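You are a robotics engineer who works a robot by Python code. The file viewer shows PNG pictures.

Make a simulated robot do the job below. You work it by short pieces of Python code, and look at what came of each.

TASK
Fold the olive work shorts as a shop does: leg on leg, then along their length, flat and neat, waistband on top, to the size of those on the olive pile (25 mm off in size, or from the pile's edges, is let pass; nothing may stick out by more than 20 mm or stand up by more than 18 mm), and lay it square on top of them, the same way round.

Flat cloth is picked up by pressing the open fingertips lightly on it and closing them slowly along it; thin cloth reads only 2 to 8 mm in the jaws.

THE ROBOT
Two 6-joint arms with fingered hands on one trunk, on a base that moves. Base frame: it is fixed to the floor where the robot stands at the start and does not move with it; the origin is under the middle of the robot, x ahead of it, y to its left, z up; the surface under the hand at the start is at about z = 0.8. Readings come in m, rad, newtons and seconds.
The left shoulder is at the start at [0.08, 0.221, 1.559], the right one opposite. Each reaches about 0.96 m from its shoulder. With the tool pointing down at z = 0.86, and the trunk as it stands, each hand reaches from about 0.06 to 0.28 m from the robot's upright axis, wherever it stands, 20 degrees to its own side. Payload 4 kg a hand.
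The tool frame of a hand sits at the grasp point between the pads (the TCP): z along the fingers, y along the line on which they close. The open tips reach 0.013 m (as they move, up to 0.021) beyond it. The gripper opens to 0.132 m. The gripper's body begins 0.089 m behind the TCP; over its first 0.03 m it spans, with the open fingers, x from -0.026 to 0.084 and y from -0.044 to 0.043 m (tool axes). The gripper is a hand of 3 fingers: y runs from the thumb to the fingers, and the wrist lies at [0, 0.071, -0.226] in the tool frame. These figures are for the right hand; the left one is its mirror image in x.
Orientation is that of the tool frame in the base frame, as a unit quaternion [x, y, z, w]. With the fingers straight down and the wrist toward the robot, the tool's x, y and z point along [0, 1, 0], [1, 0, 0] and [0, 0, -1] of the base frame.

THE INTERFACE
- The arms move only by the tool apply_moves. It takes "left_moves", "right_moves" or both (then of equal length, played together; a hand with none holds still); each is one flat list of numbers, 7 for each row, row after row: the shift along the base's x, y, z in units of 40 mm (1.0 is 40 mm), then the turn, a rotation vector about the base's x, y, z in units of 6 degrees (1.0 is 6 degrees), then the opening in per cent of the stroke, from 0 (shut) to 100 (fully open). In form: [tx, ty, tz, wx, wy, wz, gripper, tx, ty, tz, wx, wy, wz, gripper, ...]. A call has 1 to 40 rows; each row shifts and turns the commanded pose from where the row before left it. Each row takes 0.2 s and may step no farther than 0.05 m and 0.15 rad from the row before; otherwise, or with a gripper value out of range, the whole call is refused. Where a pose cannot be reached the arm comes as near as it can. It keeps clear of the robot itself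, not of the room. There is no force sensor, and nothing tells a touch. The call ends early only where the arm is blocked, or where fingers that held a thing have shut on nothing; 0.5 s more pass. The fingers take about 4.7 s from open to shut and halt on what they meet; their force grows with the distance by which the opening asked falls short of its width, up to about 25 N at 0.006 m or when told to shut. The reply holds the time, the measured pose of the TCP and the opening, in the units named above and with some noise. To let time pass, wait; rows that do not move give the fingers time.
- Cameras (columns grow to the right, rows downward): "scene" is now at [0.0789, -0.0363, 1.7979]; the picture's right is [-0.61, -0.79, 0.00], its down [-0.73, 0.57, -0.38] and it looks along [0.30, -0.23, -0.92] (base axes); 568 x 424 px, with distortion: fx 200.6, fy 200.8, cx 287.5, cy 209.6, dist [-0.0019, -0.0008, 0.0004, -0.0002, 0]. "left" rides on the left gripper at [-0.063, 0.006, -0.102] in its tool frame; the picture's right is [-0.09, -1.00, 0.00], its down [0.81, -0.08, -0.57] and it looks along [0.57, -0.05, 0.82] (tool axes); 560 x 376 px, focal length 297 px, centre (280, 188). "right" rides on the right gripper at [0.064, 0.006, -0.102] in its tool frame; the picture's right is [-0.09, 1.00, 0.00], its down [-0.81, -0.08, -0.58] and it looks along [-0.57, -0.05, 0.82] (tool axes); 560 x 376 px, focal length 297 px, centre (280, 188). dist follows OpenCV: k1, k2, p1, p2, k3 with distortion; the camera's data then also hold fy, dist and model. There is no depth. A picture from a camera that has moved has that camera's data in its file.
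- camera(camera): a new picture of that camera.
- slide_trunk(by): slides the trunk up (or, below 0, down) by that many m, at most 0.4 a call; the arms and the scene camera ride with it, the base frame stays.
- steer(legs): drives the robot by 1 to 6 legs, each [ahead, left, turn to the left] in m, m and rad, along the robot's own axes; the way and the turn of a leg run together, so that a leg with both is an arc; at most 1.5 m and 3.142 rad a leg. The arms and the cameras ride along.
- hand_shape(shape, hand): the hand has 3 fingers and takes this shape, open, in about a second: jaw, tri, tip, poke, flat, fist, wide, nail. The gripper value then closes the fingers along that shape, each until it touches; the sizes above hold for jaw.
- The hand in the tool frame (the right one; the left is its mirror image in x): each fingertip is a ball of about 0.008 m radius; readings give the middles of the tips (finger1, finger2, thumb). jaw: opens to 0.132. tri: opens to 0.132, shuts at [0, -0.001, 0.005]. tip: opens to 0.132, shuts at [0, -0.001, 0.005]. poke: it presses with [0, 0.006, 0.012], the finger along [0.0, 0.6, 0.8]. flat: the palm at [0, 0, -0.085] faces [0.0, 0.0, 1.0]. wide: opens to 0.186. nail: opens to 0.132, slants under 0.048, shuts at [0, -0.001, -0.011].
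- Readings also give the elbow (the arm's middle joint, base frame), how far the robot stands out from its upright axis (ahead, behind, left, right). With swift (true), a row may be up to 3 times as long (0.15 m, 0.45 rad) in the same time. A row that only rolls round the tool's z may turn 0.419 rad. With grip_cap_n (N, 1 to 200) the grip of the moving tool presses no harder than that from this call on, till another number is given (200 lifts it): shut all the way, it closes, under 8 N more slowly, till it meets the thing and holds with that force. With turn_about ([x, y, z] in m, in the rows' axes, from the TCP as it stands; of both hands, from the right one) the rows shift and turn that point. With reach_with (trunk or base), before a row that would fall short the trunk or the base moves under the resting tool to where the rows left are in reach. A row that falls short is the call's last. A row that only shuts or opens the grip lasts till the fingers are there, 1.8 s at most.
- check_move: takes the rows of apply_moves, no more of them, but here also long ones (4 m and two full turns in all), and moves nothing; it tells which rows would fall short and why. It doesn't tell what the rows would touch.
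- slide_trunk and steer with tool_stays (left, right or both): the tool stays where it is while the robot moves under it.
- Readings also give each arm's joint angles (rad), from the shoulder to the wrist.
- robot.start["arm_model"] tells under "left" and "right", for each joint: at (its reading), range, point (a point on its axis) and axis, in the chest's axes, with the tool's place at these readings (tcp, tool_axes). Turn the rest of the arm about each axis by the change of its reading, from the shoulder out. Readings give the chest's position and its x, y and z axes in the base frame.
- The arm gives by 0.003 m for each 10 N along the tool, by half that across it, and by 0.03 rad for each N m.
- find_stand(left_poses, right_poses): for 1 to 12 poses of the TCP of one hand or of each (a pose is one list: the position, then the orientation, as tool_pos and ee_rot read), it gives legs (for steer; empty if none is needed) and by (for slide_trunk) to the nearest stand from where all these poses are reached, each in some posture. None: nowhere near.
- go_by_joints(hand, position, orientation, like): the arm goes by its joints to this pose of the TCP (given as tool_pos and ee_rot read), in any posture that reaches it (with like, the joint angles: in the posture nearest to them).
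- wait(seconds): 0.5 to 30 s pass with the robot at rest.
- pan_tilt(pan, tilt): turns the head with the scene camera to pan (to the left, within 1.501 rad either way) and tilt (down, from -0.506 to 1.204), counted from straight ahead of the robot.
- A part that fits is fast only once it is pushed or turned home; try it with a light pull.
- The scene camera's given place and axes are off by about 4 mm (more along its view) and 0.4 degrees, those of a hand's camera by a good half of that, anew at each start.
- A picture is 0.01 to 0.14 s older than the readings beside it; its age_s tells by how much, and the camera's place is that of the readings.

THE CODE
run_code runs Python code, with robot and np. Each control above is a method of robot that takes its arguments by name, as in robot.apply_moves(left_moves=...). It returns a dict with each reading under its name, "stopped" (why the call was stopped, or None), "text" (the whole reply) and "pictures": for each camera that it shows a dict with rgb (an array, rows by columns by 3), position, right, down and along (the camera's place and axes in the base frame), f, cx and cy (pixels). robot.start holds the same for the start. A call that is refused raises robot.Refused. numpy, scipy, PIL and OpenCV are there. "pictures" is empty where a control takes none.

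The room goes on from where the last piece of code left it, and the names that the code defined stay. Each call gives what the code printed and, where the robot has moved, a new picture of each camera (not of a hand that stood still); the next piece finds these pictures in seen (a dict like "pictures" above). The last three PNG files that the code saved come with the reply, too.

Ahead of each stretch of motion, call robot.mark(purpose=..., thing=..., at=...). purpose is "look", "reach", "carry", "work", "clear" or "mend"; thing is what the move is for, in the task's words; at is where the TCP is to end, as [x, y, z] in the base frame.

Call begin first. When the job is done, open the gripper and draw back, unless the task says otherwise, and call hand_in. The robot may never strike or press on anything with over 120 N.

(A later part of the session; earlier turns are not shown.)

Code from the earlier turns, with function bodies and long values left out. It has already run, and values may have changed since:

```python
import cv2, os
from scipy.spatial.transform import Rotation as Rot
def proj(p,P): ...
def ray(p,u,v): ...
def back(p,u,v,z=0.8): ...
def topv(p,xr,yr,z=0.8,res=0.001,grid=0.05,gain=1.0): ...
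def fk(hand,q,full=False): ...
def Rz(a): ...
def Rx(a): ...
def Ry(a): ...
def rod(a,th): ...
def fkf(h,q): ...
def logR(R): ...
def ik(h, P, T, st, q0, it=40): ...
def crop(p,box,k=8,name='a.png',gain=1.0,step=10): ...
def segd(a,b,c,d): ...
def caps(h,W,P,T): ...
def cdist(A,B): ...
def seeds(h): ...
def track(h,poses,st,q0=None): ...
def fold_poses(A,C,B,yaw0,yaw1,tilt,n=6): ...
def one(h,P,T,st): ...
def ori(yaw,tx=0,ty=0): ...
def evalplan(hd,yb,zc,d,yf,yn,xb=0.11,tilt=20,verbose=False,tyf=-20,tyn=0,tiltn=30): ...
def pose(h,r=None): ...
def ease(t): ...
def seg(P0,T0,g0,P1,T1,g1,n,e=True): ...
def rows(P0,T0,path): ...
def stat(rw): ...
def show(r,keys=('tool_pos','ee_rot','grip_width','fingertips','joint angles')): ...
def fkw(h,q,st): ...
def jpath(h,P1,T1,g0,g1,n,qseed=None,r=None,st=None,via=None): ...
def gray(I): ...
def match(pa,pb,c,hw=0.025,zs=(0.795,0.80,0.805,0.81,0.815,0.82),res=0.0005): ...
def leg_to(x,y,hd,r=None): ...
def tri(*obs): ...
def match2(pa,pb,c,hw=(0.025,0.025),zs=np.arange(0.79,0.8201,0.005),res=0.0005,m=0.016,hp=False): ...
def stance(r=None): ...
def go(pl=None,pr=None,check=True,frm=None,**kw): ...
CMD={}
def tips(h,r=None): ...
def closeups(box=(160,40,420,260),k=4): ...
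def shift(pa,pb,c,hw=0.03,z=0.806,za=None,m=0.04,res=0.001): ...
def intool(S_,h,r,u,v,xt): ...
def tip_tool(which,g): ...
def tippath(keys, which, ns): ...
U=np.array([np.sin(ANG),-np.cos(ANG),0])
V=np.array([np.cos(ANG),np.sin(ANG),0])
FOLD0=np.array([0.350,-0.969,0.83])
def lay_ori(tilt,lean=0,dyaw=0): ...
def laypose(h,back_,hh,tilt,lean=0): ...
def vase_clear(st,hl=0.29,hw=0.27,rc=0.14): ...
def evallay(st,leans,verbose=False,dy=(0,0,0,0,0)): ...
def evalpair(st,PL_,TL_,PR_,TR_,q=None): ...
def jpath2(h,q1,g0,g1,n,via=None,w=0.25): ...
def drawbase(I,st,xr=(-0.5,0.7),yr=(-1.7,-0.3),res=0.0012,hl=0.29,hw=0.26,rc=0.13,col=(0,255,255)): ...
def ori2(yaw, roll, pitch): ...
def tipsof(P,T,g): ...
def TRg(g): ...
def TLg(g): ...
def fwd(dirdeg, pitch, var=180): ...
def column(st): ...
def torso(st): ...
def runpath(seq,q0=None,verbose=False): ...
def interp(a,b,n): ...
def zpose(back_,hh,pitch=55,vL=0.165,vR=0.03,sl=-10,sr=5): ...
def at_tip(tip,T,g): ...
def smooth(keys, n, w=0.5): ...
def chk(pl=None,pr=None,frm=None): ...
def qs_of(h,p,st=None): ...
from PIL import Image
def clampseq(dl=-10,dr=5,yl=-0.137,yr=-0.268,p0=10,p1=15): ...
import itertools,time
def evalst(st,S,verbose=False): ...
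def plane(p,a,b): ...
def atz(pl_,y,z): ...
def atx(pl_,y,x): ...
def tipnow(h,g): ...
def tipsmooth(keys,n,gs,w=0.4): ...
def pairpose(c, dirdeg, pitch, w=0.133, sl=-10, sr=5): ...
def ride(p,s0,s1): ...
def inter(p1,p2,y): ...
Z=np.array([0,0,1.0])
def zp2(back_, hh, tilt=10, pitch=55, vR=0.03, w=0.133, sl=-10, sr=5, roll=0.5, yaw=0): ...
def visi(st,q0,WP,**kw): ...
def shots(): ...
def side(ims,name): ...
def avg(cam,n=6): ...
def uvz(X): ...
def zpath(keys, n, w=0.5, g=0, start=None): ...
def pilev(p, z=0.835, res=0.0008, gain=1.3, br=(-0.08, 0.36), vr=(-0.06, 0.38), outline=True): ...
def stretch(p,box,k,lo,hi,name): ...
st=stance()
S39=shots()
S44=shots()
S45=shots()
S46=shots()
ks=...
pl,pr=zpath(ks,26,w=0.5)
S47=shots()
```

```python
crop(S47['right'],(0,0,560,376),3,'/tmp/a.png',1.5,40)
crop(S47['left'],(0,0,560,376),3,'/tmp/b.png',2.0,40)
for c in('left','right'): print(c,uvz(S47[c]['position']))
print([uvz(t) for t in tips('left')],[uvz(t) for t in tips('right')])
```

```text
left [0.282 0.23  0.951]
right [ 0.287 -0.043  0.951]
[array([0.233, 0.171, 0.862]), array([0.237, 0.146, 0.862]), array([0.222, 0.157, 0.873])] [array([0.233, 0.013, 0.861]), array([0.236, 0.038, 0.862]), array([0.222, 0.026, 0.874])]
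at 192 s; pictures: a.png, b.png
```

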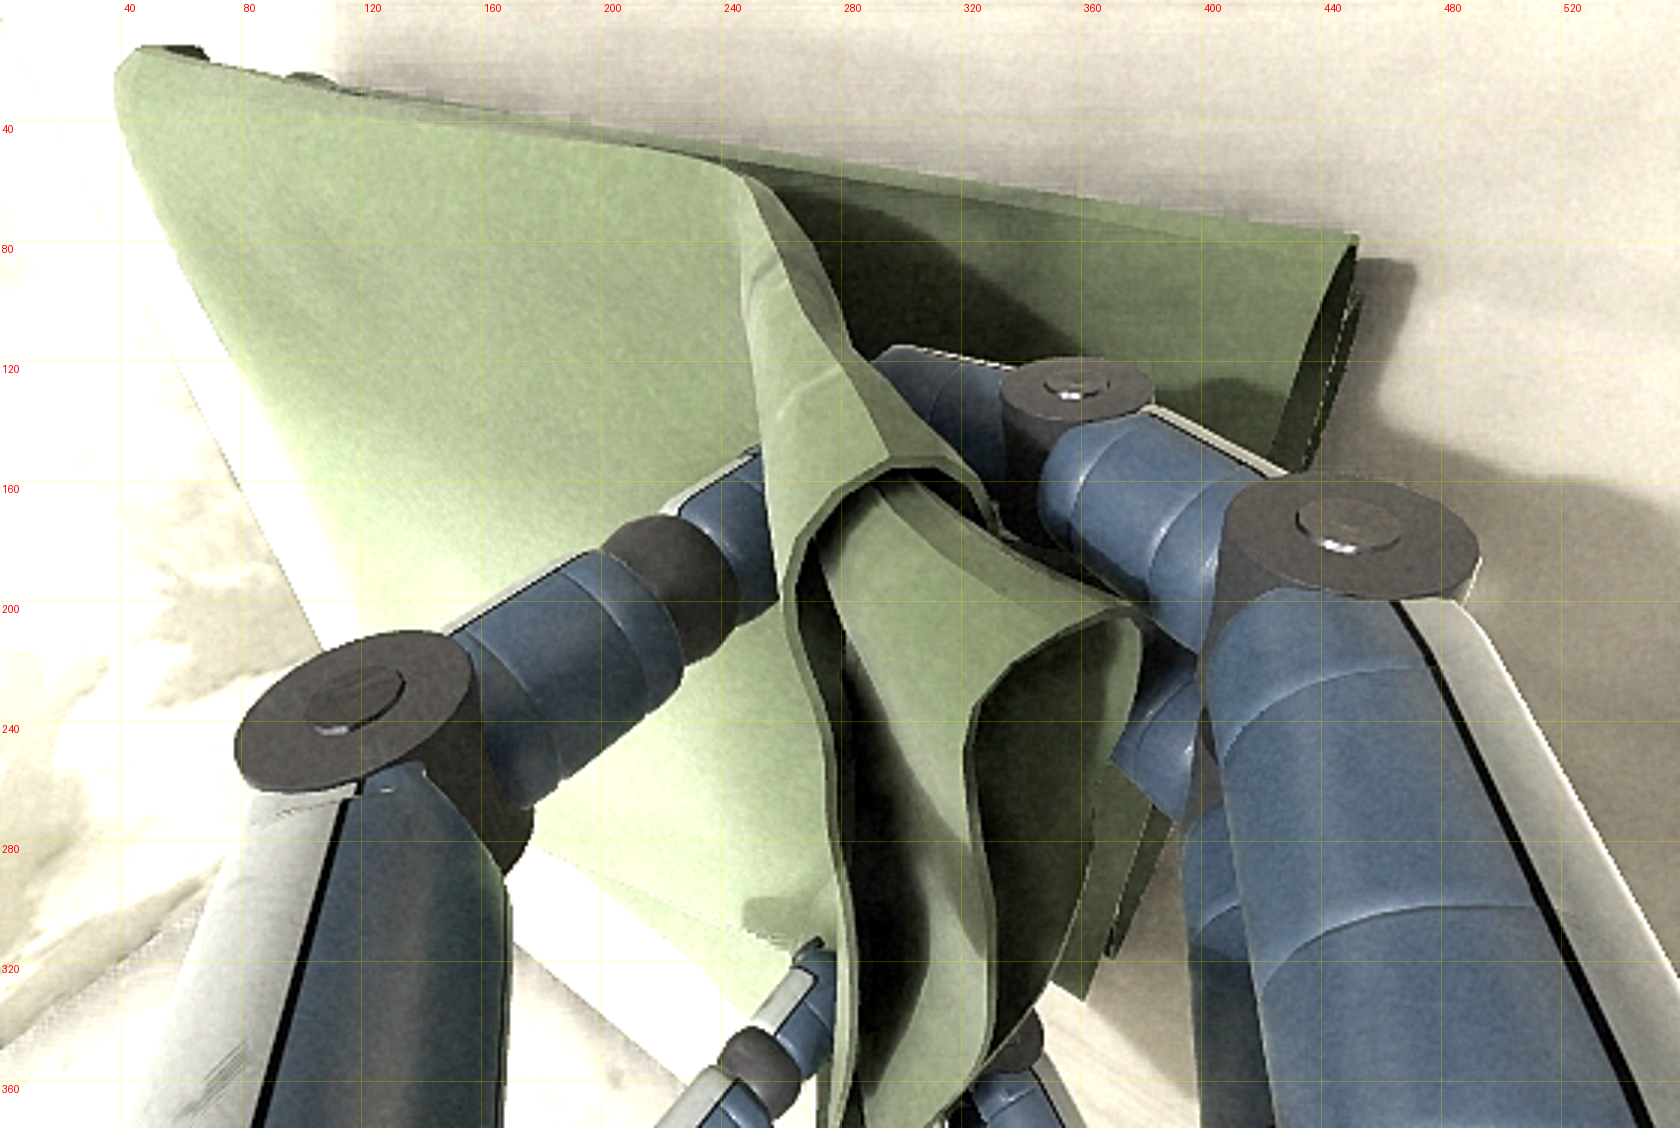

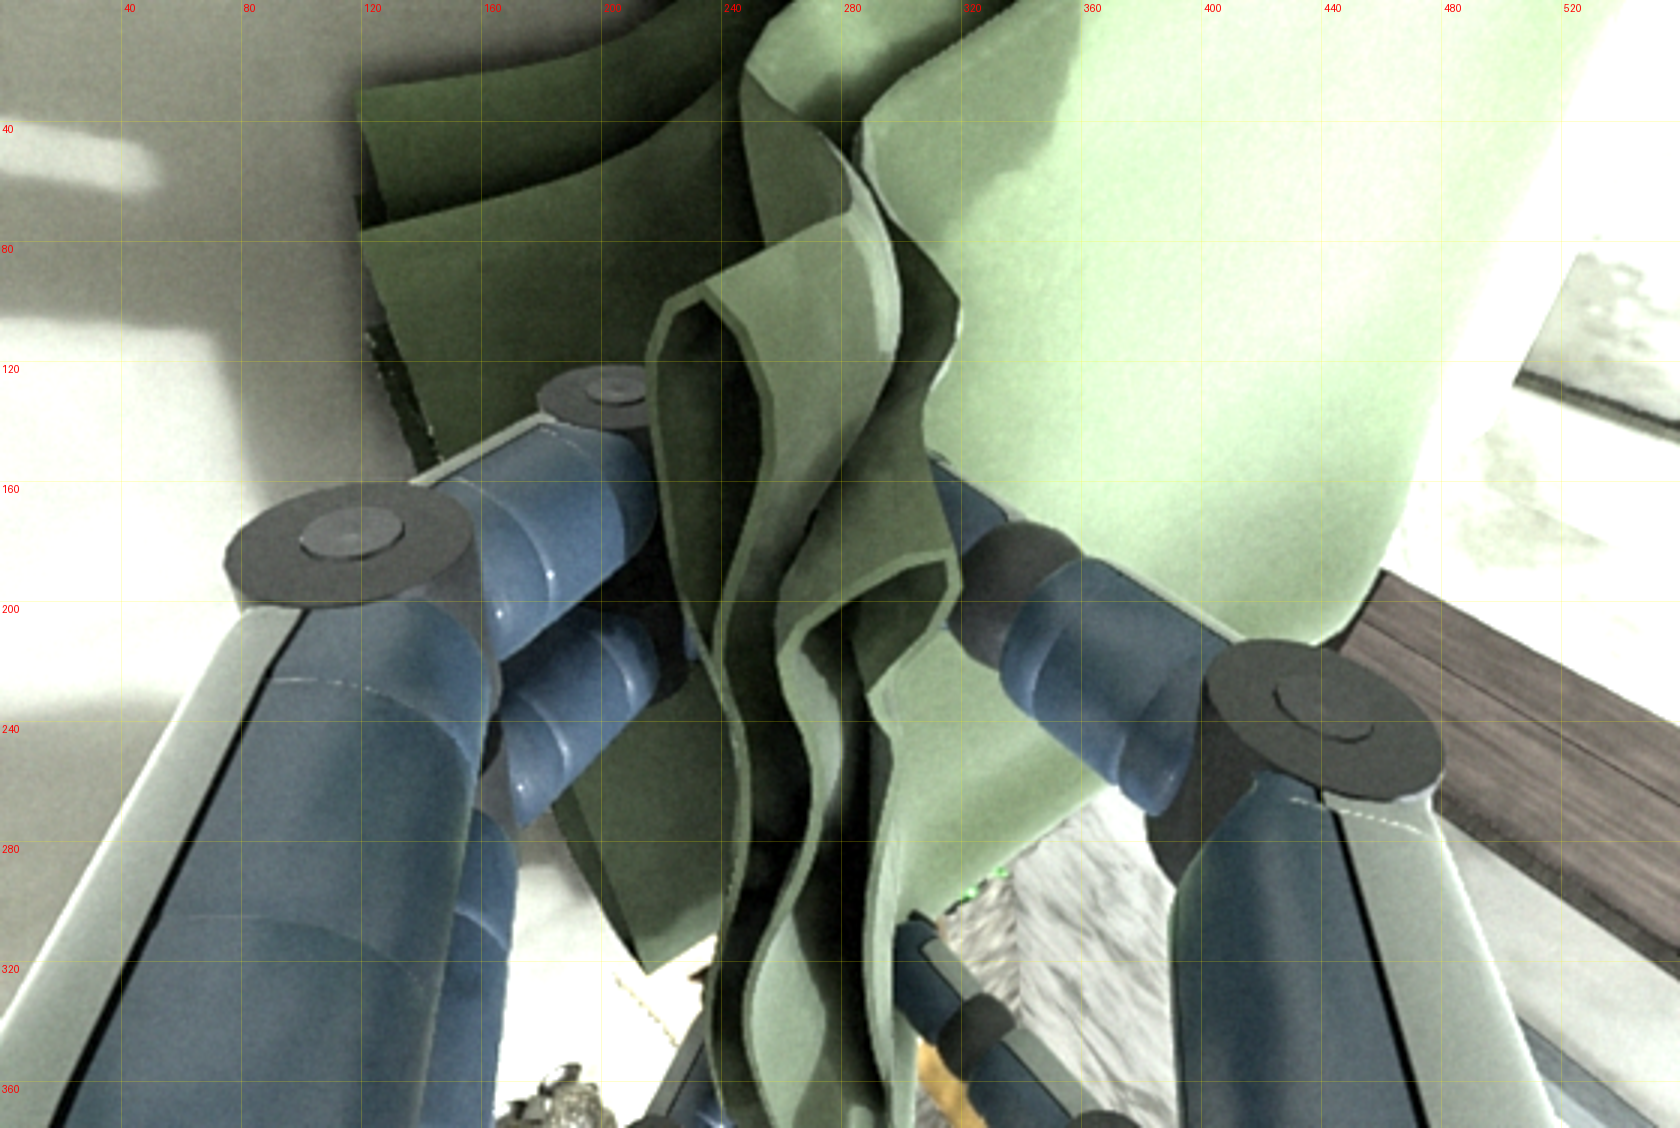

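```python
def W_(b,v,z): X=FOLD0-U*b+V*v; X=X.copy(); X[2]=z; return X
TLz,TRz=zp2(0.23,0.04,0,vR=0.027)[0][1],zp2(0.23,0.04,0,vR=0.027)[1][1]
pl,pr=zpath([dict(back_=0.2335,hh=0.0235,vR=0.027,tilt=0)],3,w=0.6,start=(CMD['left'],CMD['right']))
a=pl[-1][0]+TLz@tip_tool('f',2); b=pr[-1][0]+TRz@tip_tool('f',2); print(uvz(a),uvz(b))
prof=[(0,0,8),(0,0,12),(0.001,0,16),(0.004,0,20),(0.009,0,24),(0.015,-0.001,28),(0.022,-0.001,32),(0.03,-0.002,36),(0.038,-0.002,40),(0.046,-0.002,44),(0.054,-0.002,48),(0.062,-0.001,52),(0.07,0.003,56),(0.077,0.012,60),(0.082,0.026,60),(0.085,0.04,60)]
for d,dz,g in prof:
    pl.append((a-U*d+Z*dz-TLz@tip_tool('f',g),TLz,g)); pr.append((b-U*d+Z*dz-TRz@tip_tool('f',g),TRz,g))
for (P,T,g) in pr: print(uvz(P+T@tip_tool('f',g)),uvz(P+T@tip_tool('t',g)),g)
print(runpath([(st,a_[:2],b_[:2]) for a_,b_ in zip(pl,pr)]))
robot.mark(purpose='clear',thing='waistband of the olive work shorts',at=[float(x) for x in pr[-1][0]])
r=go(pl,pr,frm=dict(CMD))
time.sleep(1.5)
S48=shots(); S48['scene']=avg('scene')
side([pilev(S48['scene'],gain=1.7,z=0.85),pilev(S48['left'],gain=1.9,z=0.85),pilev(S48['right'],gain=1.3,z=0.85)],'/tmp/a.png')
```

```text
[0.239 0.161 0.844] [0.239 0.027 0.844]
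[0.235 0.027 0.856] [0.222 0.028 0.867] 0
[0.237 0.027 0.849] [0.223 0.028 0.86 ] 0
[0.238 0.027 0.845] [0.224 0.028 0.855] 0
[0.239 0.027 0.844] [0.217 0.028 0.86 ] 8
[0.239 0.027 0.844] [0.212 0.029 0.863] 12
[0.24  0.027 0.844] [0.209 0.029 0.866] 16
[0.243 0.027 0.844] [0.208 0.03  0.869] 20
[0.248 0.027 0.844] [0.209 0.03  0.873] 24
[0.254 0.027 0.843] [0.21  0.03  0.875] 28
[0.261 0.027 0.843] [0.213 0.031 0.878] 32
[0.269 0.027 0.842] [0.217 0.031 0.88 ] 36
[0.277 0.027 0.842] [0.22  0.031 0.883] 40
[0.285 0.027 0.842] [0.224 0.032 0.886] 44
[0.293 0.027 0.842] [0.228 0.032 0.889] 48
[0.301 0.027 0.843] [0.231 0.033 0.893] 52
[0.309 0.027 0.847] [0.235 0.033 0.9  ] 56
[0.316 0.027 0.856] [0.238 0.033 0.912] 60
[0.321 0.027 0.87 ] [0.243 0.033 0.926] 60
[0.324 0.027 0.884] [0.246 0.033 0.94 ] 60
({'mL': 1.04, 'mR': 0.58, 'el': 1.08, 'aa': 0.03, 'tor': 0.05, 'sing': 0.71}, {'left': array([ 0.03188053, -0.08649432,  0.        ,  1.52387899,  1.33502783,
       -0.82259341,  1.63405432]), 'right': array([-0.92330134,  0.05616739,  0.        ,  1.36819596, -1.32367068,
       -1.42628094, -1.45752156])})
left (19, np.float64(0.0149), np.float64(0.0))
right (19, np.float64(0.0149), np.float64(0.0))
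stopped None clock 196.0 base [0.0438, -0.311, -0.874] chest [0.0556, -0.3125, 1.5208]
left [0.4812, -0.6711, 0.9164] [0.05, 0.953, -0.299, -0.015] 0.0778 [[-0.0113, 0.0478, 0.0047], [0.0118, 0.0469, 0.0044], [0.0002, -0.0476, 0.0041]] [0.035, -0.086, 0.0, 1.534, 1.325, -0.831, 1.637]
right [0.3569, -0.6817, 0.9154] [-0.076, 0.95, -0.301, 0.023] 0.0787 [[0.0113, 0.0466, 0.0044], [-0.0122, 0.047, 0.0053], [-0.0004, -0.0483, 0.0039]] [-0.922, 0.061, 0.0, 1.365, -1.328, -1.424, -1.449]
at 196 s; pictures: scene, right, left, a.png
```

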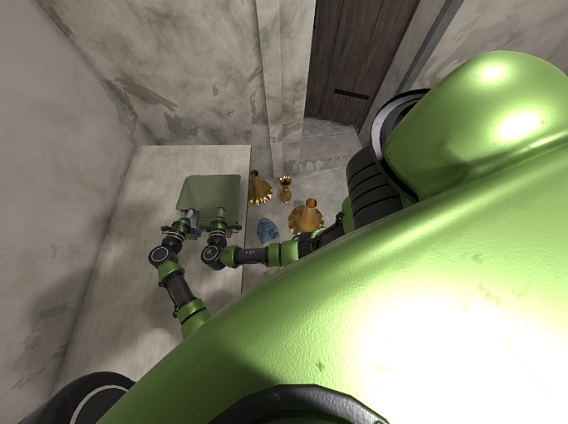

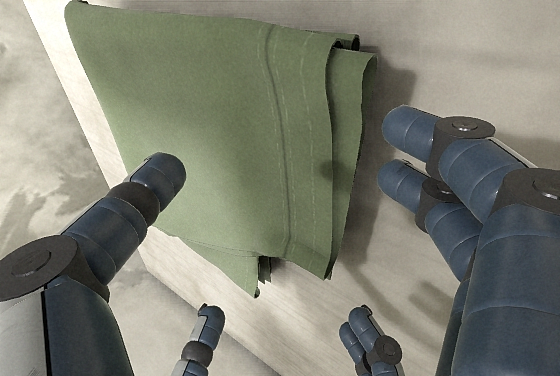

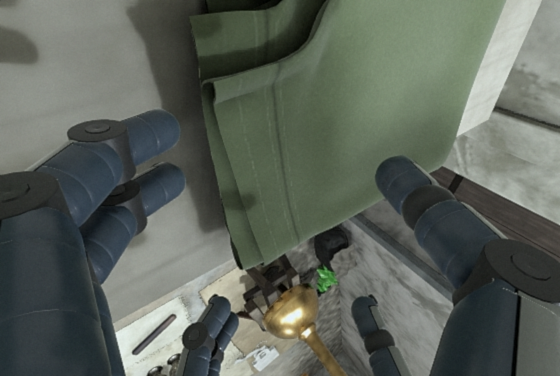

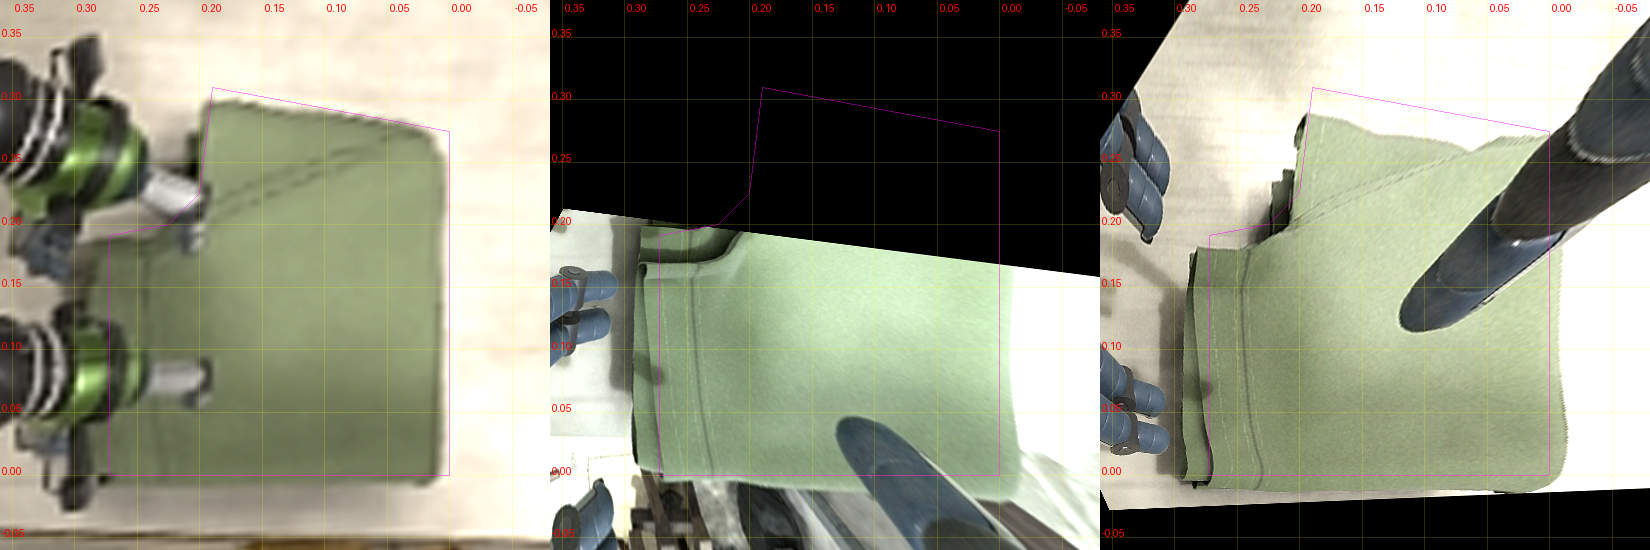

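```python
S48['left']=avg('left',6); S48['right']=avg('right',6)
crop(S48['right'],(200,0,420,320),4,'/tmp/a.png',1.3,20)
crop(S48['left'],(170,0,390,290),4,'/tmp/b.png',1.9,20)
crop(S48['scene'],(165,165,255,245),11,'/tmp/c.png',1.7,10)
for c in('left','right'): print(c,uvz(S48[c]['position']))
```

```text
left [0.338 0.226 0.996]
right [ 0.344 -0.041  0.996]
at 196 s; pictures: a.png, b.png, c.png
```

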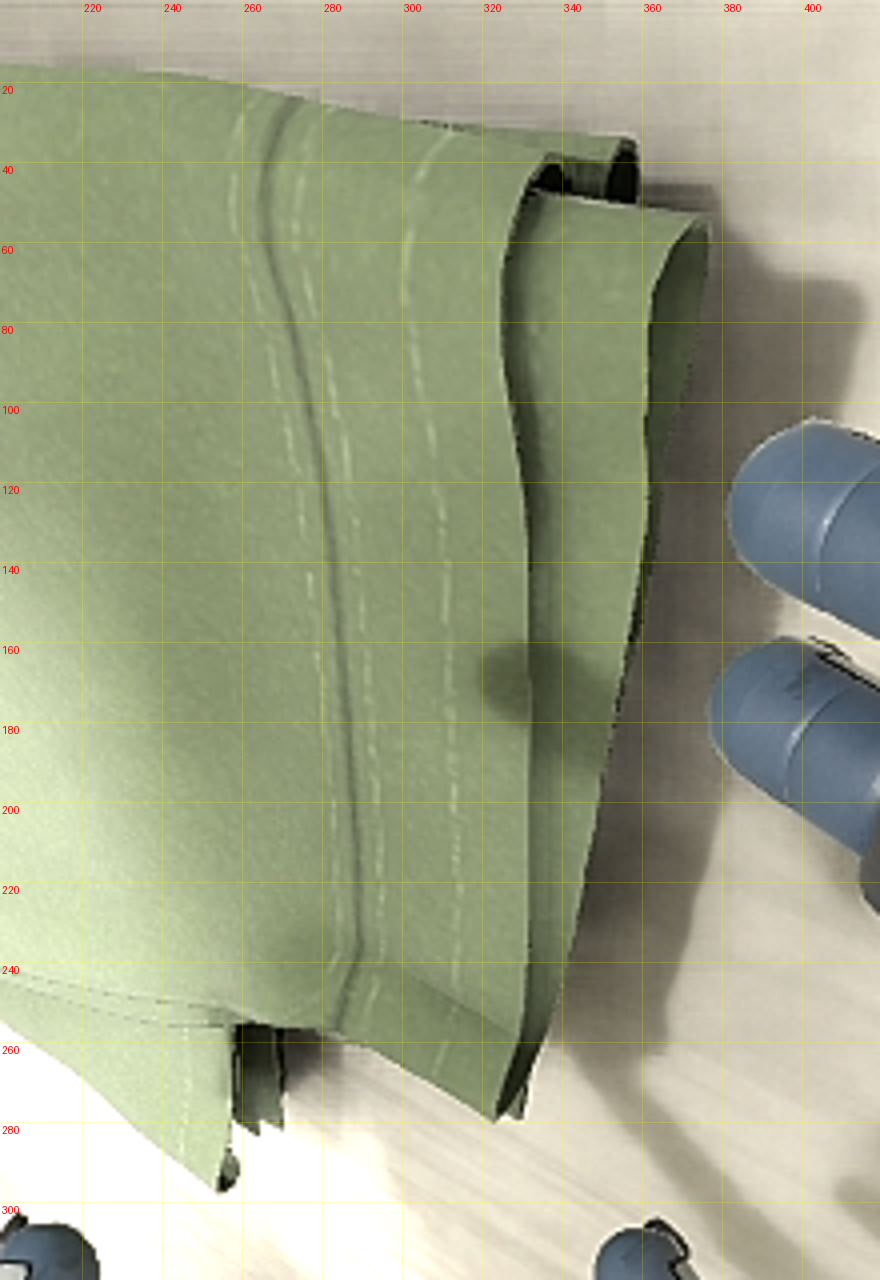

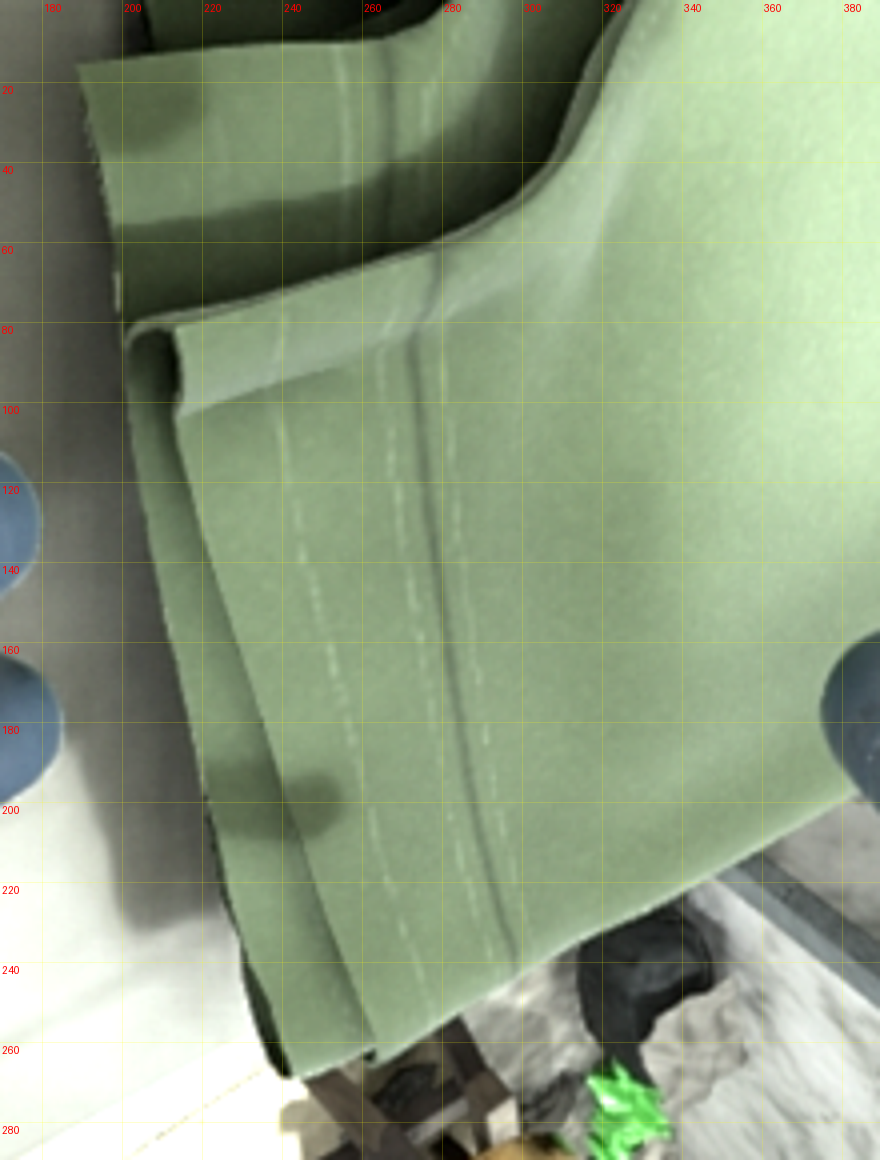

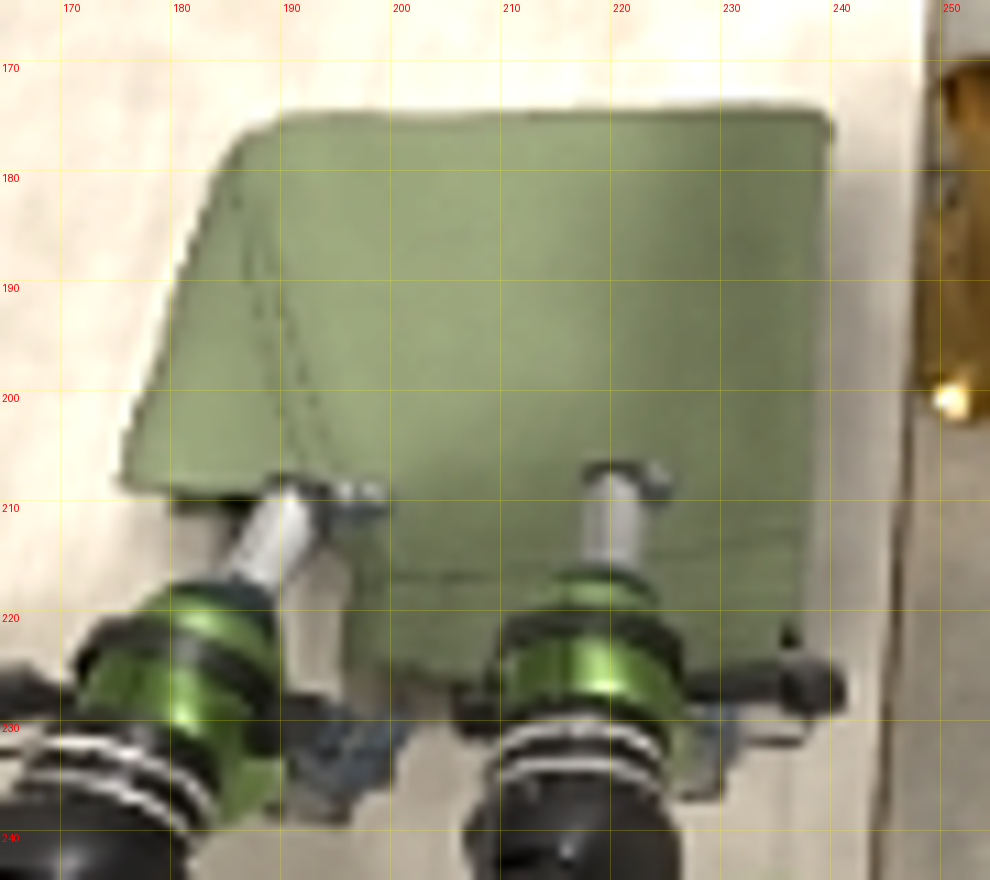

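```python
l,r_,s=S48['left'],S48['right'],S48['scene']
for n_,a,b in [('A corner top',(213.5,81.5),(323.5,279)),('crease edge',(213.5,103),(330,258)),('crease seam',(273,83),(290,236)),('B corner',(189,16),(330,279)),('inner centre',(243,268),(364,66)),('top centre',(263,262),(326,62)),('seam centre',(299,241),(265.5,52))]:
    X,e=tri((l,*a),(r_,*b)); print(n_,uvz(X),e)
```

```text
A corner top [0.285 0.171 0.856] [[-0.3, 0.0], [-0.2, -0.0]]
crease edge [0.284 0.156 0.846] [[-0.8, 0.1], [-0.5, -0.1]]
crease seam [0.243 0.156 0.844] [[-0.8, 0.0], [-0.6, -0.0]]
B corner [0.283 0.197 0.836] [[-0.3, 0.0], [-0.1, -0.0]]
inner centre [0.289 0.004 0.846] [[-0.4, 0.1], [-0.8, -0.0]]
top centre [0.27  0.003 0.851] [[0.1, -0.0], [0.2, 0.0]]
seam centre [0.231 0.003 0.851] [[-0.5, -0.0], [-0.8, 0.1]]
at 196 s; pictures: none, as the robot has not moved
```

```python
def avgf(cam,n=24):
    ps=[robot.camera(camera=cam)['pictures'][cam] for _ in range(n)]
    p=dict(ps[0]); p['f32']=np.mean([q['rgb'].astype(np.float32) for q in ps],0); p['rgb']=p['f32'].round().astype(np.uint8)
    for k in('position','right','down','along'): p[k]=np.mean([q[k] for q in ps],0)
    return p
A48={c:avgf(c) for c in('left','right')}
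def warp(p,z,res=0.0005,br=(-0.03,0.31),vr=(-0.03,0.32)):
    bs=np.arange(br[1],br[0],-res); vs=np.arange(vr[1],vr[0],-res)
    B,Vv=np.meshgrid(bs,vs); X=FOLD0[None,None]-B[...,None]*U+Vv[...,None]*V; X[...,2]=z
    uv=np.nan_to_num(proj(p,X),nan=-99).astype(np.float32)
    g=np.log(np.maximum(p['f32'].mean(2),1)).astype(np.float32)
    return cv2.remap(g,uv[...,0],uv[...,1],cv2.INTER_CUBIC)
def hp(a,s1=2,s2=8): return cv2.GaussianBlur(a,(0,0),s1)-cv2.GaussianBlur(a,(0,0),s2)
ims=[Image.fromarray(np.clip(128+hp(warp(A48[c],0.85))*6000,0,255).astype(np.uint8)).convert('RGB') for c in('left','right')]
side(ims,'/tmp/a.png')
```

```text
at 196 s; pictures: a.png
```

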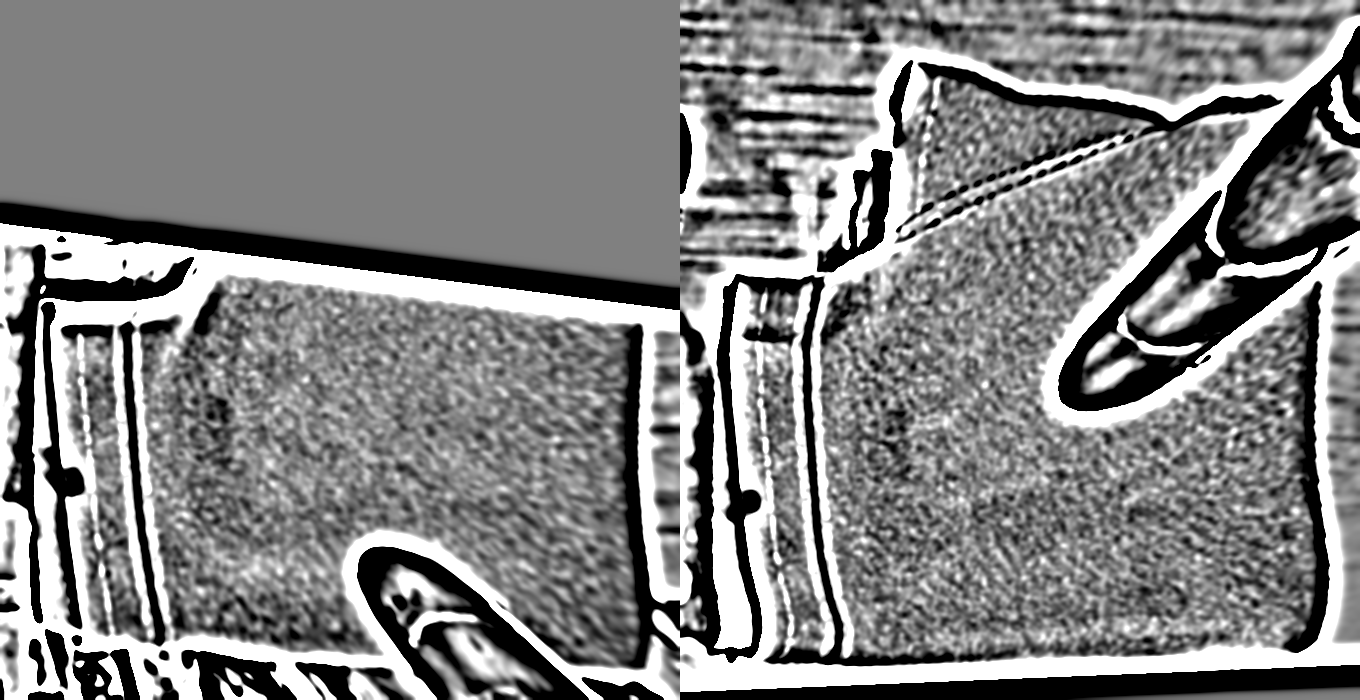

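```python
def heightmap(pa,pb,zs=np.arange(0.825,0.885,0.0005),win=18,s1=2.2,s2=7,br=(-0.03,0.31),vr=(-0.03,0.32),shifts=(-2,0,2)):
    best=None
    for z in zs:
        a=np.clip(hp(warp(pa,z,br=br,vr=vr),s1,s2),-0.015,0.015); b0=np.clip(hp(warp(pb,z,br=br,vr=vr),s1,s2),-0.02,0.02)
        G=lambda x:cv2.GaussianBlur(x,(0,0),win)
        ma=G(a); va=G(a*a)-ma*ma
        for sh in shifts:
            b=np.roll(b0,sh,1); mb=G(b)
            c=(G(a*b)-ma*mb)/np.sqrt(np.maximum(va*(G(b*b)-mb*mb),1e-14))
            if best is None: best=c.copy(); zb=np.full(c.shape,z,np.float32)
            else: m=c>best; best[m]=c[m]; zb[m]=z
    return zb,best
def printmap(zb,best,thr=0.3,br=(-0.03,0.31),vr=(-0.03,0.32),bs=np.arange(0.28,-0.011,-0.02),vs=np.arange(0.30,-0.001,-0.02)):
    print('      '+' '.join('%5.2f'%b for b in bs))
    for v in vs:
        i=int(round((vr[1]-v)/0.0005)); row=[]
        for b in bs:
            j=int(round((br[1]-b)/0.0005)); row.append('%5.0f'%((zb[i,j]-0.8)*1000) if best[i,j]>thr else '    .')
        print('%5.2f '%v+' '.join(row))
t0=time.time(); zb,best=heightmap(A48['left'],A48['right']); print(time.time()-t0)
printmap(zb,best,0.35)
col=cv2.applyColorMap(np.clip((zb-0.825)/0.06*255,0,255).astype(np.uint8),cv2.COLORMAP_JET)[...,::-1]
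side([Image.fromarray(np.ascontiguousarray(col)),Image.fromarray(np.clip(best*255,0,255).astype(np.uint8)).convert('RGB')],'/tmp/a.png')
```

```text
42.60395431518555
       0.28  0.26  0.24  0.22  0.20  0.18  0.16  0.14  0.12  0.10  0.08  0.06  0.04  0.02 -0.00
 0.30     .     .     .     .     .     .     .     .     .     .     .     .     .     .     .
 0.28     .     .     .     .     .     .     .     .     .     .     .     .     .     .     .
 0.26     .     .     .     .     .     .     .     .     .     .     .     .     .     .     .
 0.24     .     .     .     .     .     .     .     .     .     .     .     .     .     .     .
 0.22    58    31     .     .     .    81     .     .     .     .     .     .     .     .     .
 0.20    51    81     .     .     .    82     .    81     .     .     .     .     .     .     .
 0.18    51    51    58     .     .     .     .     .     .     .     .     .    59    32     .
 0.16    62    37     .     .     .    48    48    48     .     .     .     .     .    62     .
 0.14    37    49    44    44     .    49    48    48     .     .     .    79    69    62    56
 0.12    41    44    44    42    46    49    48    48     .     .    85    77    73    62    53
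 0.10    40    44    43    42    46    49    49    48    48    48    85    76    68    58    53
 0.08    44    44    42    42    46    49    49    48    48    48    48    48    67    58    53
 0.06    45    45    42    42     .    49    49    48    48    48    48    49    64    58    56
 0.04    49    45    46    43    46    48    49     .     .     .     .     .    64    58    53
 0.02    48    48    49    45    45    48    49     .     .     .     .     .     .    61    55
-0.00     .     .     .    41    41    44    45    46     .     .     .     .     .    54    55
at 196 s; pictures: a.png
```

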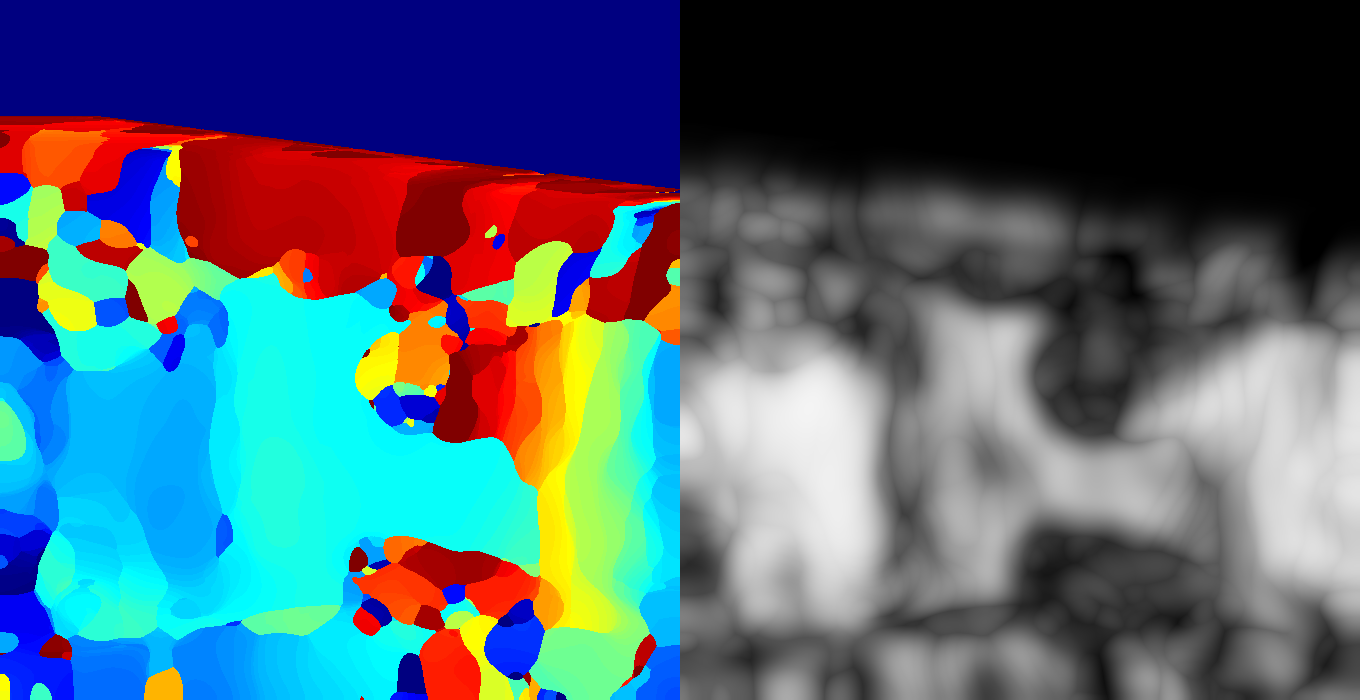

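```python
def prep(p,er=3):
    f=p['f32']; g=np.log(np.maximum(f.mean(2),1))
    green=((f[...,1]>f[...,0]*1.04)&(f[...,1]>f[...,2]*1.12)).astype(np.uint8)
    gx=cv2.Sobel(cv2.GaussianBlur(g,(0,0),1.0),cv2.CV_32F,1,0,ksize=3)/8; gy=cv2.Sobel(cv2.GaussianBlur(g,(0,0),1.0),cv2.CV_32F,0,1,ksize=3)/8
    m=green&(np.hypot(gx,gy)<0.03).astype(np.uint8)
    m=cv2.erode(m,np.ones((er,er),np.uint8)).astype(np.float32)
    # masked high-pass in the picture
    G=lambda x,s:cv2.GaussianBlur(x,(0,0),s)
    lo=G(g*m,2.5)/np.maximum(G(m,2.5),1e-3); h=(g-lo)*m
    lo=G(h*m,2.5)/np.maximum(G(m,2.5),1e-3); h=(h-lo)*m
    return np.clip(h,-0.03,0.03).astype(np.float32),m
def hmap2(pa,pb,br,vr,zs,res=0.0007,win=(0.005,0.010),s1=0.0009,shifts=(-1,0,1)):
    (ha,ma),(hb,mb)=prep(pa),prep(pb)
    bs=np.arange(br[1],br[0],-res); vs=np.arange(vr[1],vr[0],-res); B,Vv=np.meshgrid(bs,vs); X=FOLD0[None,None]-B[...,None]*U+Vv[...,None]*V
    G=lambda x:cv2.GaussianBlur(x,(0,0),sigmaX=win[0]/res,sigmaY=win[1]/res); best=np.full(B.shape,-1,np.float32); zb=np.zeros(B.shape,np.float32)
    for z in zs:
        X[...,2]=z; o=[]
        for p,h,m in((pa,ha,ma),(pb,hb,mb)):
            uv=np.nan_to_num(proj(p,X),nan=-99).astype(np.float32)
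            o.append((cv2.GaussianBlur(cv2.remap(h,uv[...,0],uv[...,1],cv2.INTER_CUBIC),(0,0),s1/res),cv2.remap(m,uv[...,0],uv[...,1],cv2.INTER_LINEAR)))
        for sh in shifts:
            a=o[0][0]; b=np.roll(o[1][0],sh,1); w=o[0][1]*np.roll(o[1][1],sh,1); Wt=G(w)
            c=G(a*b*w)/np.sqrt(np.maximum(G(a*a*w)*G(b*b*w),1e-16))*np.clip(Wt/0.7,0,1)**0.5*(Wt>0.3)
            k=c>best; best[k]=c[k]; zb[k]=z
    return dict(z=zb,c=best,br=br,vr=vr,res=res)
def pm(H,bs,vs,thr=0.4):
    print('       '+' '.join('%6.3f'%b for b in bs))
    for v in vs:
        i=min(int(round((H['vr'][1]-v)/H['res'])),H['z'].shape[0]-1); row=[]
        for b in bs:
            j=min(int(round((H['br'][1]-b)/H['res'])),H['z'].shape[1]-1); row.append('%6.0f'%((H['z'][i,j]-0.8)*1000) if H['c'][i,j]>thr else '     .')
        print('%6.3f '%v+' '.join(row))
H=hmap2(A48['left'],A48['right'],(-0.02,0.10),(-0.02,0.18),np.arange(0.835,0.875,0.0005))
pm(H,np.arange(0.08,-0.001,-0.008),np.arange(0.15,-0.001,-0.01),0.35)
col=cv2.applyColorMap(np.clip((H['z']-0.835)/0.04*255,0,255).astype(np.uint8),cv2.COLORMAP_JET)[...,::-1]
side([Image.fromarray(np.ascontiguousarray(col)).resize((516,858)),Image.fromarray(np.clip(H['c']*255,0,255).astype(np.uint8)).convert('RGB').resize((516,858))],'/tmp/a.png')
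```

```text
0.080  0.072  0.064  0.056  0.048  0.040  0.032  0.024  0.016  0.008  0.000
 0.150      .      .      .      .      .      .     57     57     40      .     35
 0.140      .      .      .      .      .     51     53     57      .      .      .
 0.130      .      .      .     48     49     51     53     56      .      .      .
 0.120     48     48     48     48     49     51     53     56     57      .      .
 0.110     48     48     48     48     49     51     53     57     57     52      .
 0.100     48     48     48     48     49     52     53     57     57     53     49
 0.090     48     48     48     48     49     51     62     58     57     53     49
 0.080     48     48     48     49     50     51      .     57     56     51     49
 0.070     48     48     48     49     50     51      .     57     56     51     47
 0.060     48     48     49     49     50     51     54     58     57     51     50
 0.050     48     49     49     49     51     45     63     58     57     51     50
 0.040     49     49     49      .      .     55     63     60     57     53     50
 0.030     49     49      .      .      .     55      .     60     57     53     50
 0.020      .      .      .     40      .      .      .      .      .     53     50
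 0.010      .      .      .      .      .      .      .      .      .      .      .
-0.000      .      .      .      .      .      .      .      .      .      .      .
at 196 s; pictures: a.png
```

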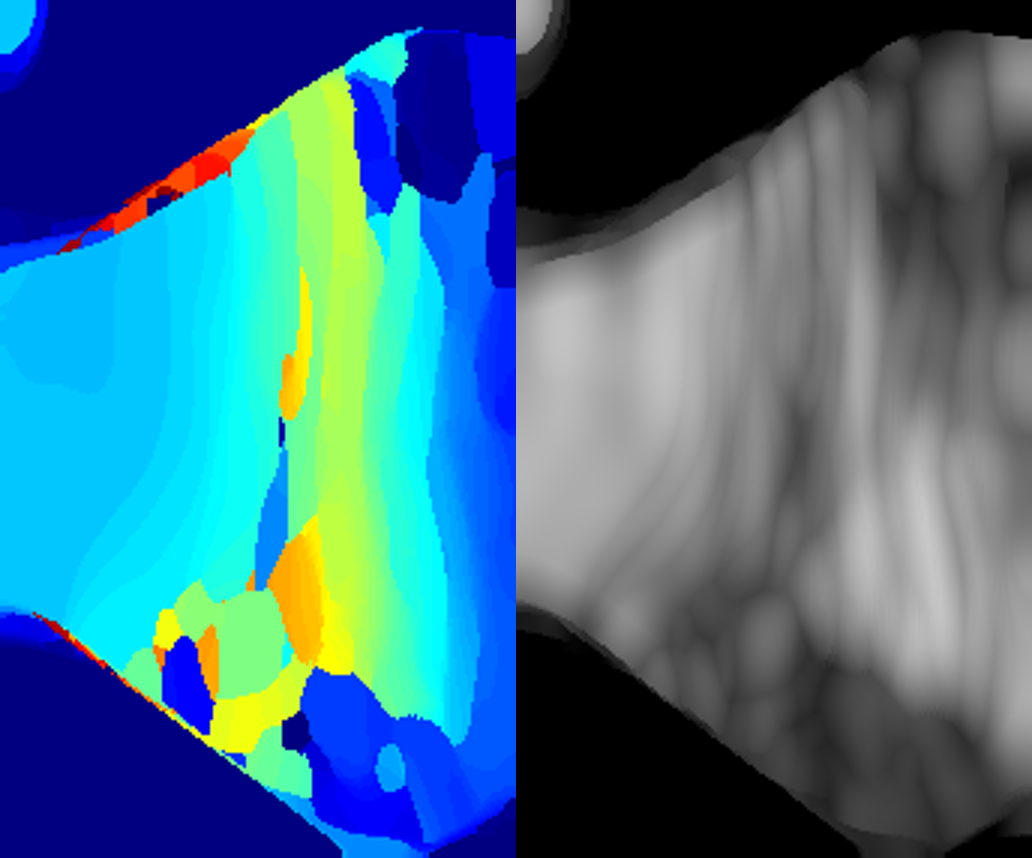

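```python
l7,r7=S47['left'],S47['right']
for n_,a,b in [('pile waist near',(216,324),(449,80)),('pile waist far top',(120,77),(361,333))]:
    X,e=tri((l7,*a),(r7,*b)); print(n_,uvz(X),e)
def f32(p): q=dict(p); q['f32']=p['rgb'].astype(np.float32); return q
Hp=hmap2(f32(S44['left']),f32(S44['right']),(-0.01,0.16),(0.0,0.2),np.arange(0.815,0.845,0.001),res=0.001,win=(0.015,0.02),s1=0.002,shifts=(-2,-1,0,1,2))
pm(Hp,np.arange(0.14,0.0,-0.02),np.arange(0.18,0.0,-0.03),0.15)
st=stance()
def patpose(b,v,z,pitch,w=0.133,g=0):
    TL_,TR_=fwd(-85.8-10,pitch),fwd(-85.8+5,pitch)
    return (W_(b,v+w,z)-TL_@tip_tool('f',g),TL_),(W_(b,v,z)-TR_@tip_tool('f',g),TR_)
for cz in(1.33,1.29,1.25):
  for pitch in(55,62,70):
    s2=(st[0],st[1],st[2],cz)
    seq=interp((st,pose('left'),pose('right')),(s2,pose('left'),pose('right')),4)
    prev=seq[-1]
    for k in [(0.02,0.022,0.89),(0.02,0.022,0.848),(0.02,0.11,0.848)]:
        nx=(s2,*patpose(*k,pitch)); seq+=interp(prev,nx,3); prev=nx
    m,q=runpath(seq); m0,q0_=runpath(seq[:4])
    print(cz,pitch,m,'after trunk',np.round(q0_['left'],2),np.round(q0_['right'],2))
```

```text
pile waist near [ 0.273 -0.005  0.825] [[-1.0, 0.5], [-2.4, -0.3]]
pile waist far top [0.27  0.192 0.824] [[-0.7, 0.1], [-0.3, -0.1]]
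        0.140  0.120  0.100  0.080  0.060  0.040  0.020  0.000
 0.180     20     20     25     24     22     21     20     22
 0.150     26     24     25     23     23     23     23     22
 0.120     27     26     26     24     23     25     24     21
 0.090      .     27     25     22     22     45     29     18
 0.060      .      .     24     22     22     45      .      .
 0.030      .      .      .      .      .      .      .      .
1.33 55 {'mL': 0.5, 'mR': 0.43, 'el': 0.71, 'aa': 0.03, 'tor': 0.04, 'sing': 0.6} after trunk [ 0.03 -0.06  0.    2.07  0.95 -1.07  2.27] [-0.92  0.07  0.    1.92 -1.29 -1.57 -2.  ]
1.33 62 {'mL': 0.5, 'mR': 0.43, 'el': 0.66, 'aa': 0.03, 'tor': 0.04, 'sing': 0.66} after trunk [ 0.03 -0.06  0.    2.07  0.95 -1.07  2.27] [-0.92  0.07  0.    1.92 -1.29 -1.57 -2.  ]
1.33 70 {'mL': 0.47, 'mR': 0.43, 'el': 0.5, 'aa': 0.03, 'tor': 0.04, 'sing': 0.7} after trunk [ 0.03 -0.06  0.    2.07  0.95 -1.07  2.27] [-0.92  0.07  0.    1.92 -1.29 -1.57 -2.  ]
1.29 55 {'mL': 0.42, 'mR': 0.4, 'el': 0.88, 'aa': 0.03, 'tor': 0.04, 'sing': 0.66} after trunk [ 0.03 -0.02  0.    2.15  0.9  -1.14  2.38] [-0.92  0.1   0.    1.99 -1.29 -1.61 -2.11]
1.29 62 {'mL': 0.42, 'mR': 0.4, 'el': 0.83, 'aa': 0.03, 'tor': 0.04, 'sing': 0.74} after trunk [ 0.03 -0.02  0.    2.15  0.9  -1.14  2.38] [-0.92  0.1   0.    1.99 -1.29 -1.61 -2.11]
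1.29 70 {'mL': 0.42, 'mR': 0.4, 'el': 0.71, 'aa': 0.03, 'tor': 0.04, 'sing': 0.81} after trunk [ 0.03 -0.02  0.    2.15  0.9  -1.14  2.38] [-0.92  0.1   0.    1.99 -1.29 -1.61 -2.11]
1.25 55 {'mL': 0.35, 'mR': 0.37, 'el': 1.0, 'aa': 0.03, 'tor': 0.04, 'sing': 0.73} after trunk [ 0.03  0.03  0.    2.22  0.86 -1.22  2.49] [-0.92  0.15  0.    2.06 -1.29 -1.64 -2.22]
1.25 62 {'mL': 0.35, 'mR': 0.37, 'el': 0.95, 'aa': 0.03, 'tor': 0.04, 'sing': 0.82} after trunk [ 0.03  0.03  0.    2.22  0.86 -1.22  2.49] [-0.92  0.15  0.    2.06 -1.29 -1.64 -2.22]
1.25 70 {'mL': 0.35, 'mR': 0.37, 'el': 0.84, 'aa': 0.03, 'tor': 0.04, 'sing': 0.89} after trunk [ 0.03  0.03  0.    2.22  0.86 -1.22  2.49] [-0.92  0.15  0.    2.06 -1.29 -1.64 -2.22]
at 196 s; pictures: none, as the robot has not moved
```

```python
PL_,PR_=patpose(0.016,0.018,0.884,64)
robot.mark(purpose='reach',thing='fold of the olive work shorts, to pat it flat',at=[float(x) for x in PR_[0]])
r=robot.slide_trunk(by=-0.22,tool_stays='both'); show(r)
if not r['stopped']:
    n=16
    def arcpath(h,tgt,g0):
        P,T=pose(h); a=P+T@tip_tool('f',g0); b=tgt[0]+tgt[1]@tip_tool('f',0)
        mid=(a+b)/2+Z*0.03; Tm=Rot.from_rotvec(Rot.from_matrix(tgt[1]@T.T).as_rotvec()/2).as_matrix()@T
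        gs=list(np.linspace(g0,0,n)[1:])+[0]
        return tipsmooth([(a,T),(mid,Tm),(b,tgt[1])],n,gs,0.6)
    pl=arcpath('left',PL_,60); pr=arcpath('right',PR_,60)
    print(runpath([(stance(),a_[:2],b_[:2]) for a_,b_ in zip(pl,pr)])[0])
    r=go(pl,pr)
    print([uvz(t) for t in tips('left')],[uvz(t) for t in tips('right')])
```

```text
stopped None clock 199.8 base [0.0438, -0.311, -0.874] chest [0.0539, -0.3126, 1.3019]
left [0.4809, -0.6709, 0.9172] [0.05, 0.952, -0.3, -0.014] 0.0778 [[-0.0113, 0.0478, 0.0047], [0.0118, 0.0469, 0.0044], [0.0002, -0.0476, 0.0041]] [0.035, -0.033, 0.0, 2.131, 0.915, -1.129, 2.342]
right [0.357, -0.6814, 0.9161] [-0.076, 0.95, -0.301, 0.024] 0.0787 [[0.0113, 0.0466, 0.0044], [-0.0122, 0.047, 0.0053], [-0.0004, -0.0483, 0.0039]] [-0.923, 0.099, 0.0, 1.969, -1.292, -1.597, -2.07]
{'mL': 0.46, 'mR': 0.43, 'el': 1.1, 'aa': 0.04, 'tor': 0.04, 'sing': 0.8}
left (16, np.float64(0.023), np.float64(0.013))
right (16, np.float64(0.0229), np.float64(0.013))
stopped None clock 204.3 base [0.0438, -0.3111, -0.874] chest [0.0545, -0.3137, 1.302]
left [0.499, -0.9479, 0.8906] [0.048, 0.973, -0.225, -0.014] 0.0 [[-0.0123, 0.0058, 0.0051], [0.0124, 0.0051, 0.0048], [0.0002, -0.0045, 0.0042]] [-0.284, 0.668, 0.0, 1.117, 0.668, -0.808, 2.412]
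right [0.3678, -0.9577, 0.8914] [-0.08, 0.971, -0.224, 0.016] 0.0 [[0.0121, 0.0036, 0.0049], [-0.0118, 0.0044, 0.0043], [0.0002, -0.0055, 0.0041]] [-0.271, 0.356, 0.0, 1.628, -0.81, -1.138, -2.325]
[array([0.011, 0.163, 0.883]), array([0.015, 0.138, 0.884]), array([0.004, 0.149, 0.889])] [array([0.01 , 0.006, 0.886]), array([0.013, 0.03 , 0.886]), array([0.003, 0.019, 0.89 ])]
at 204 s; pictures: scene, right, left
```

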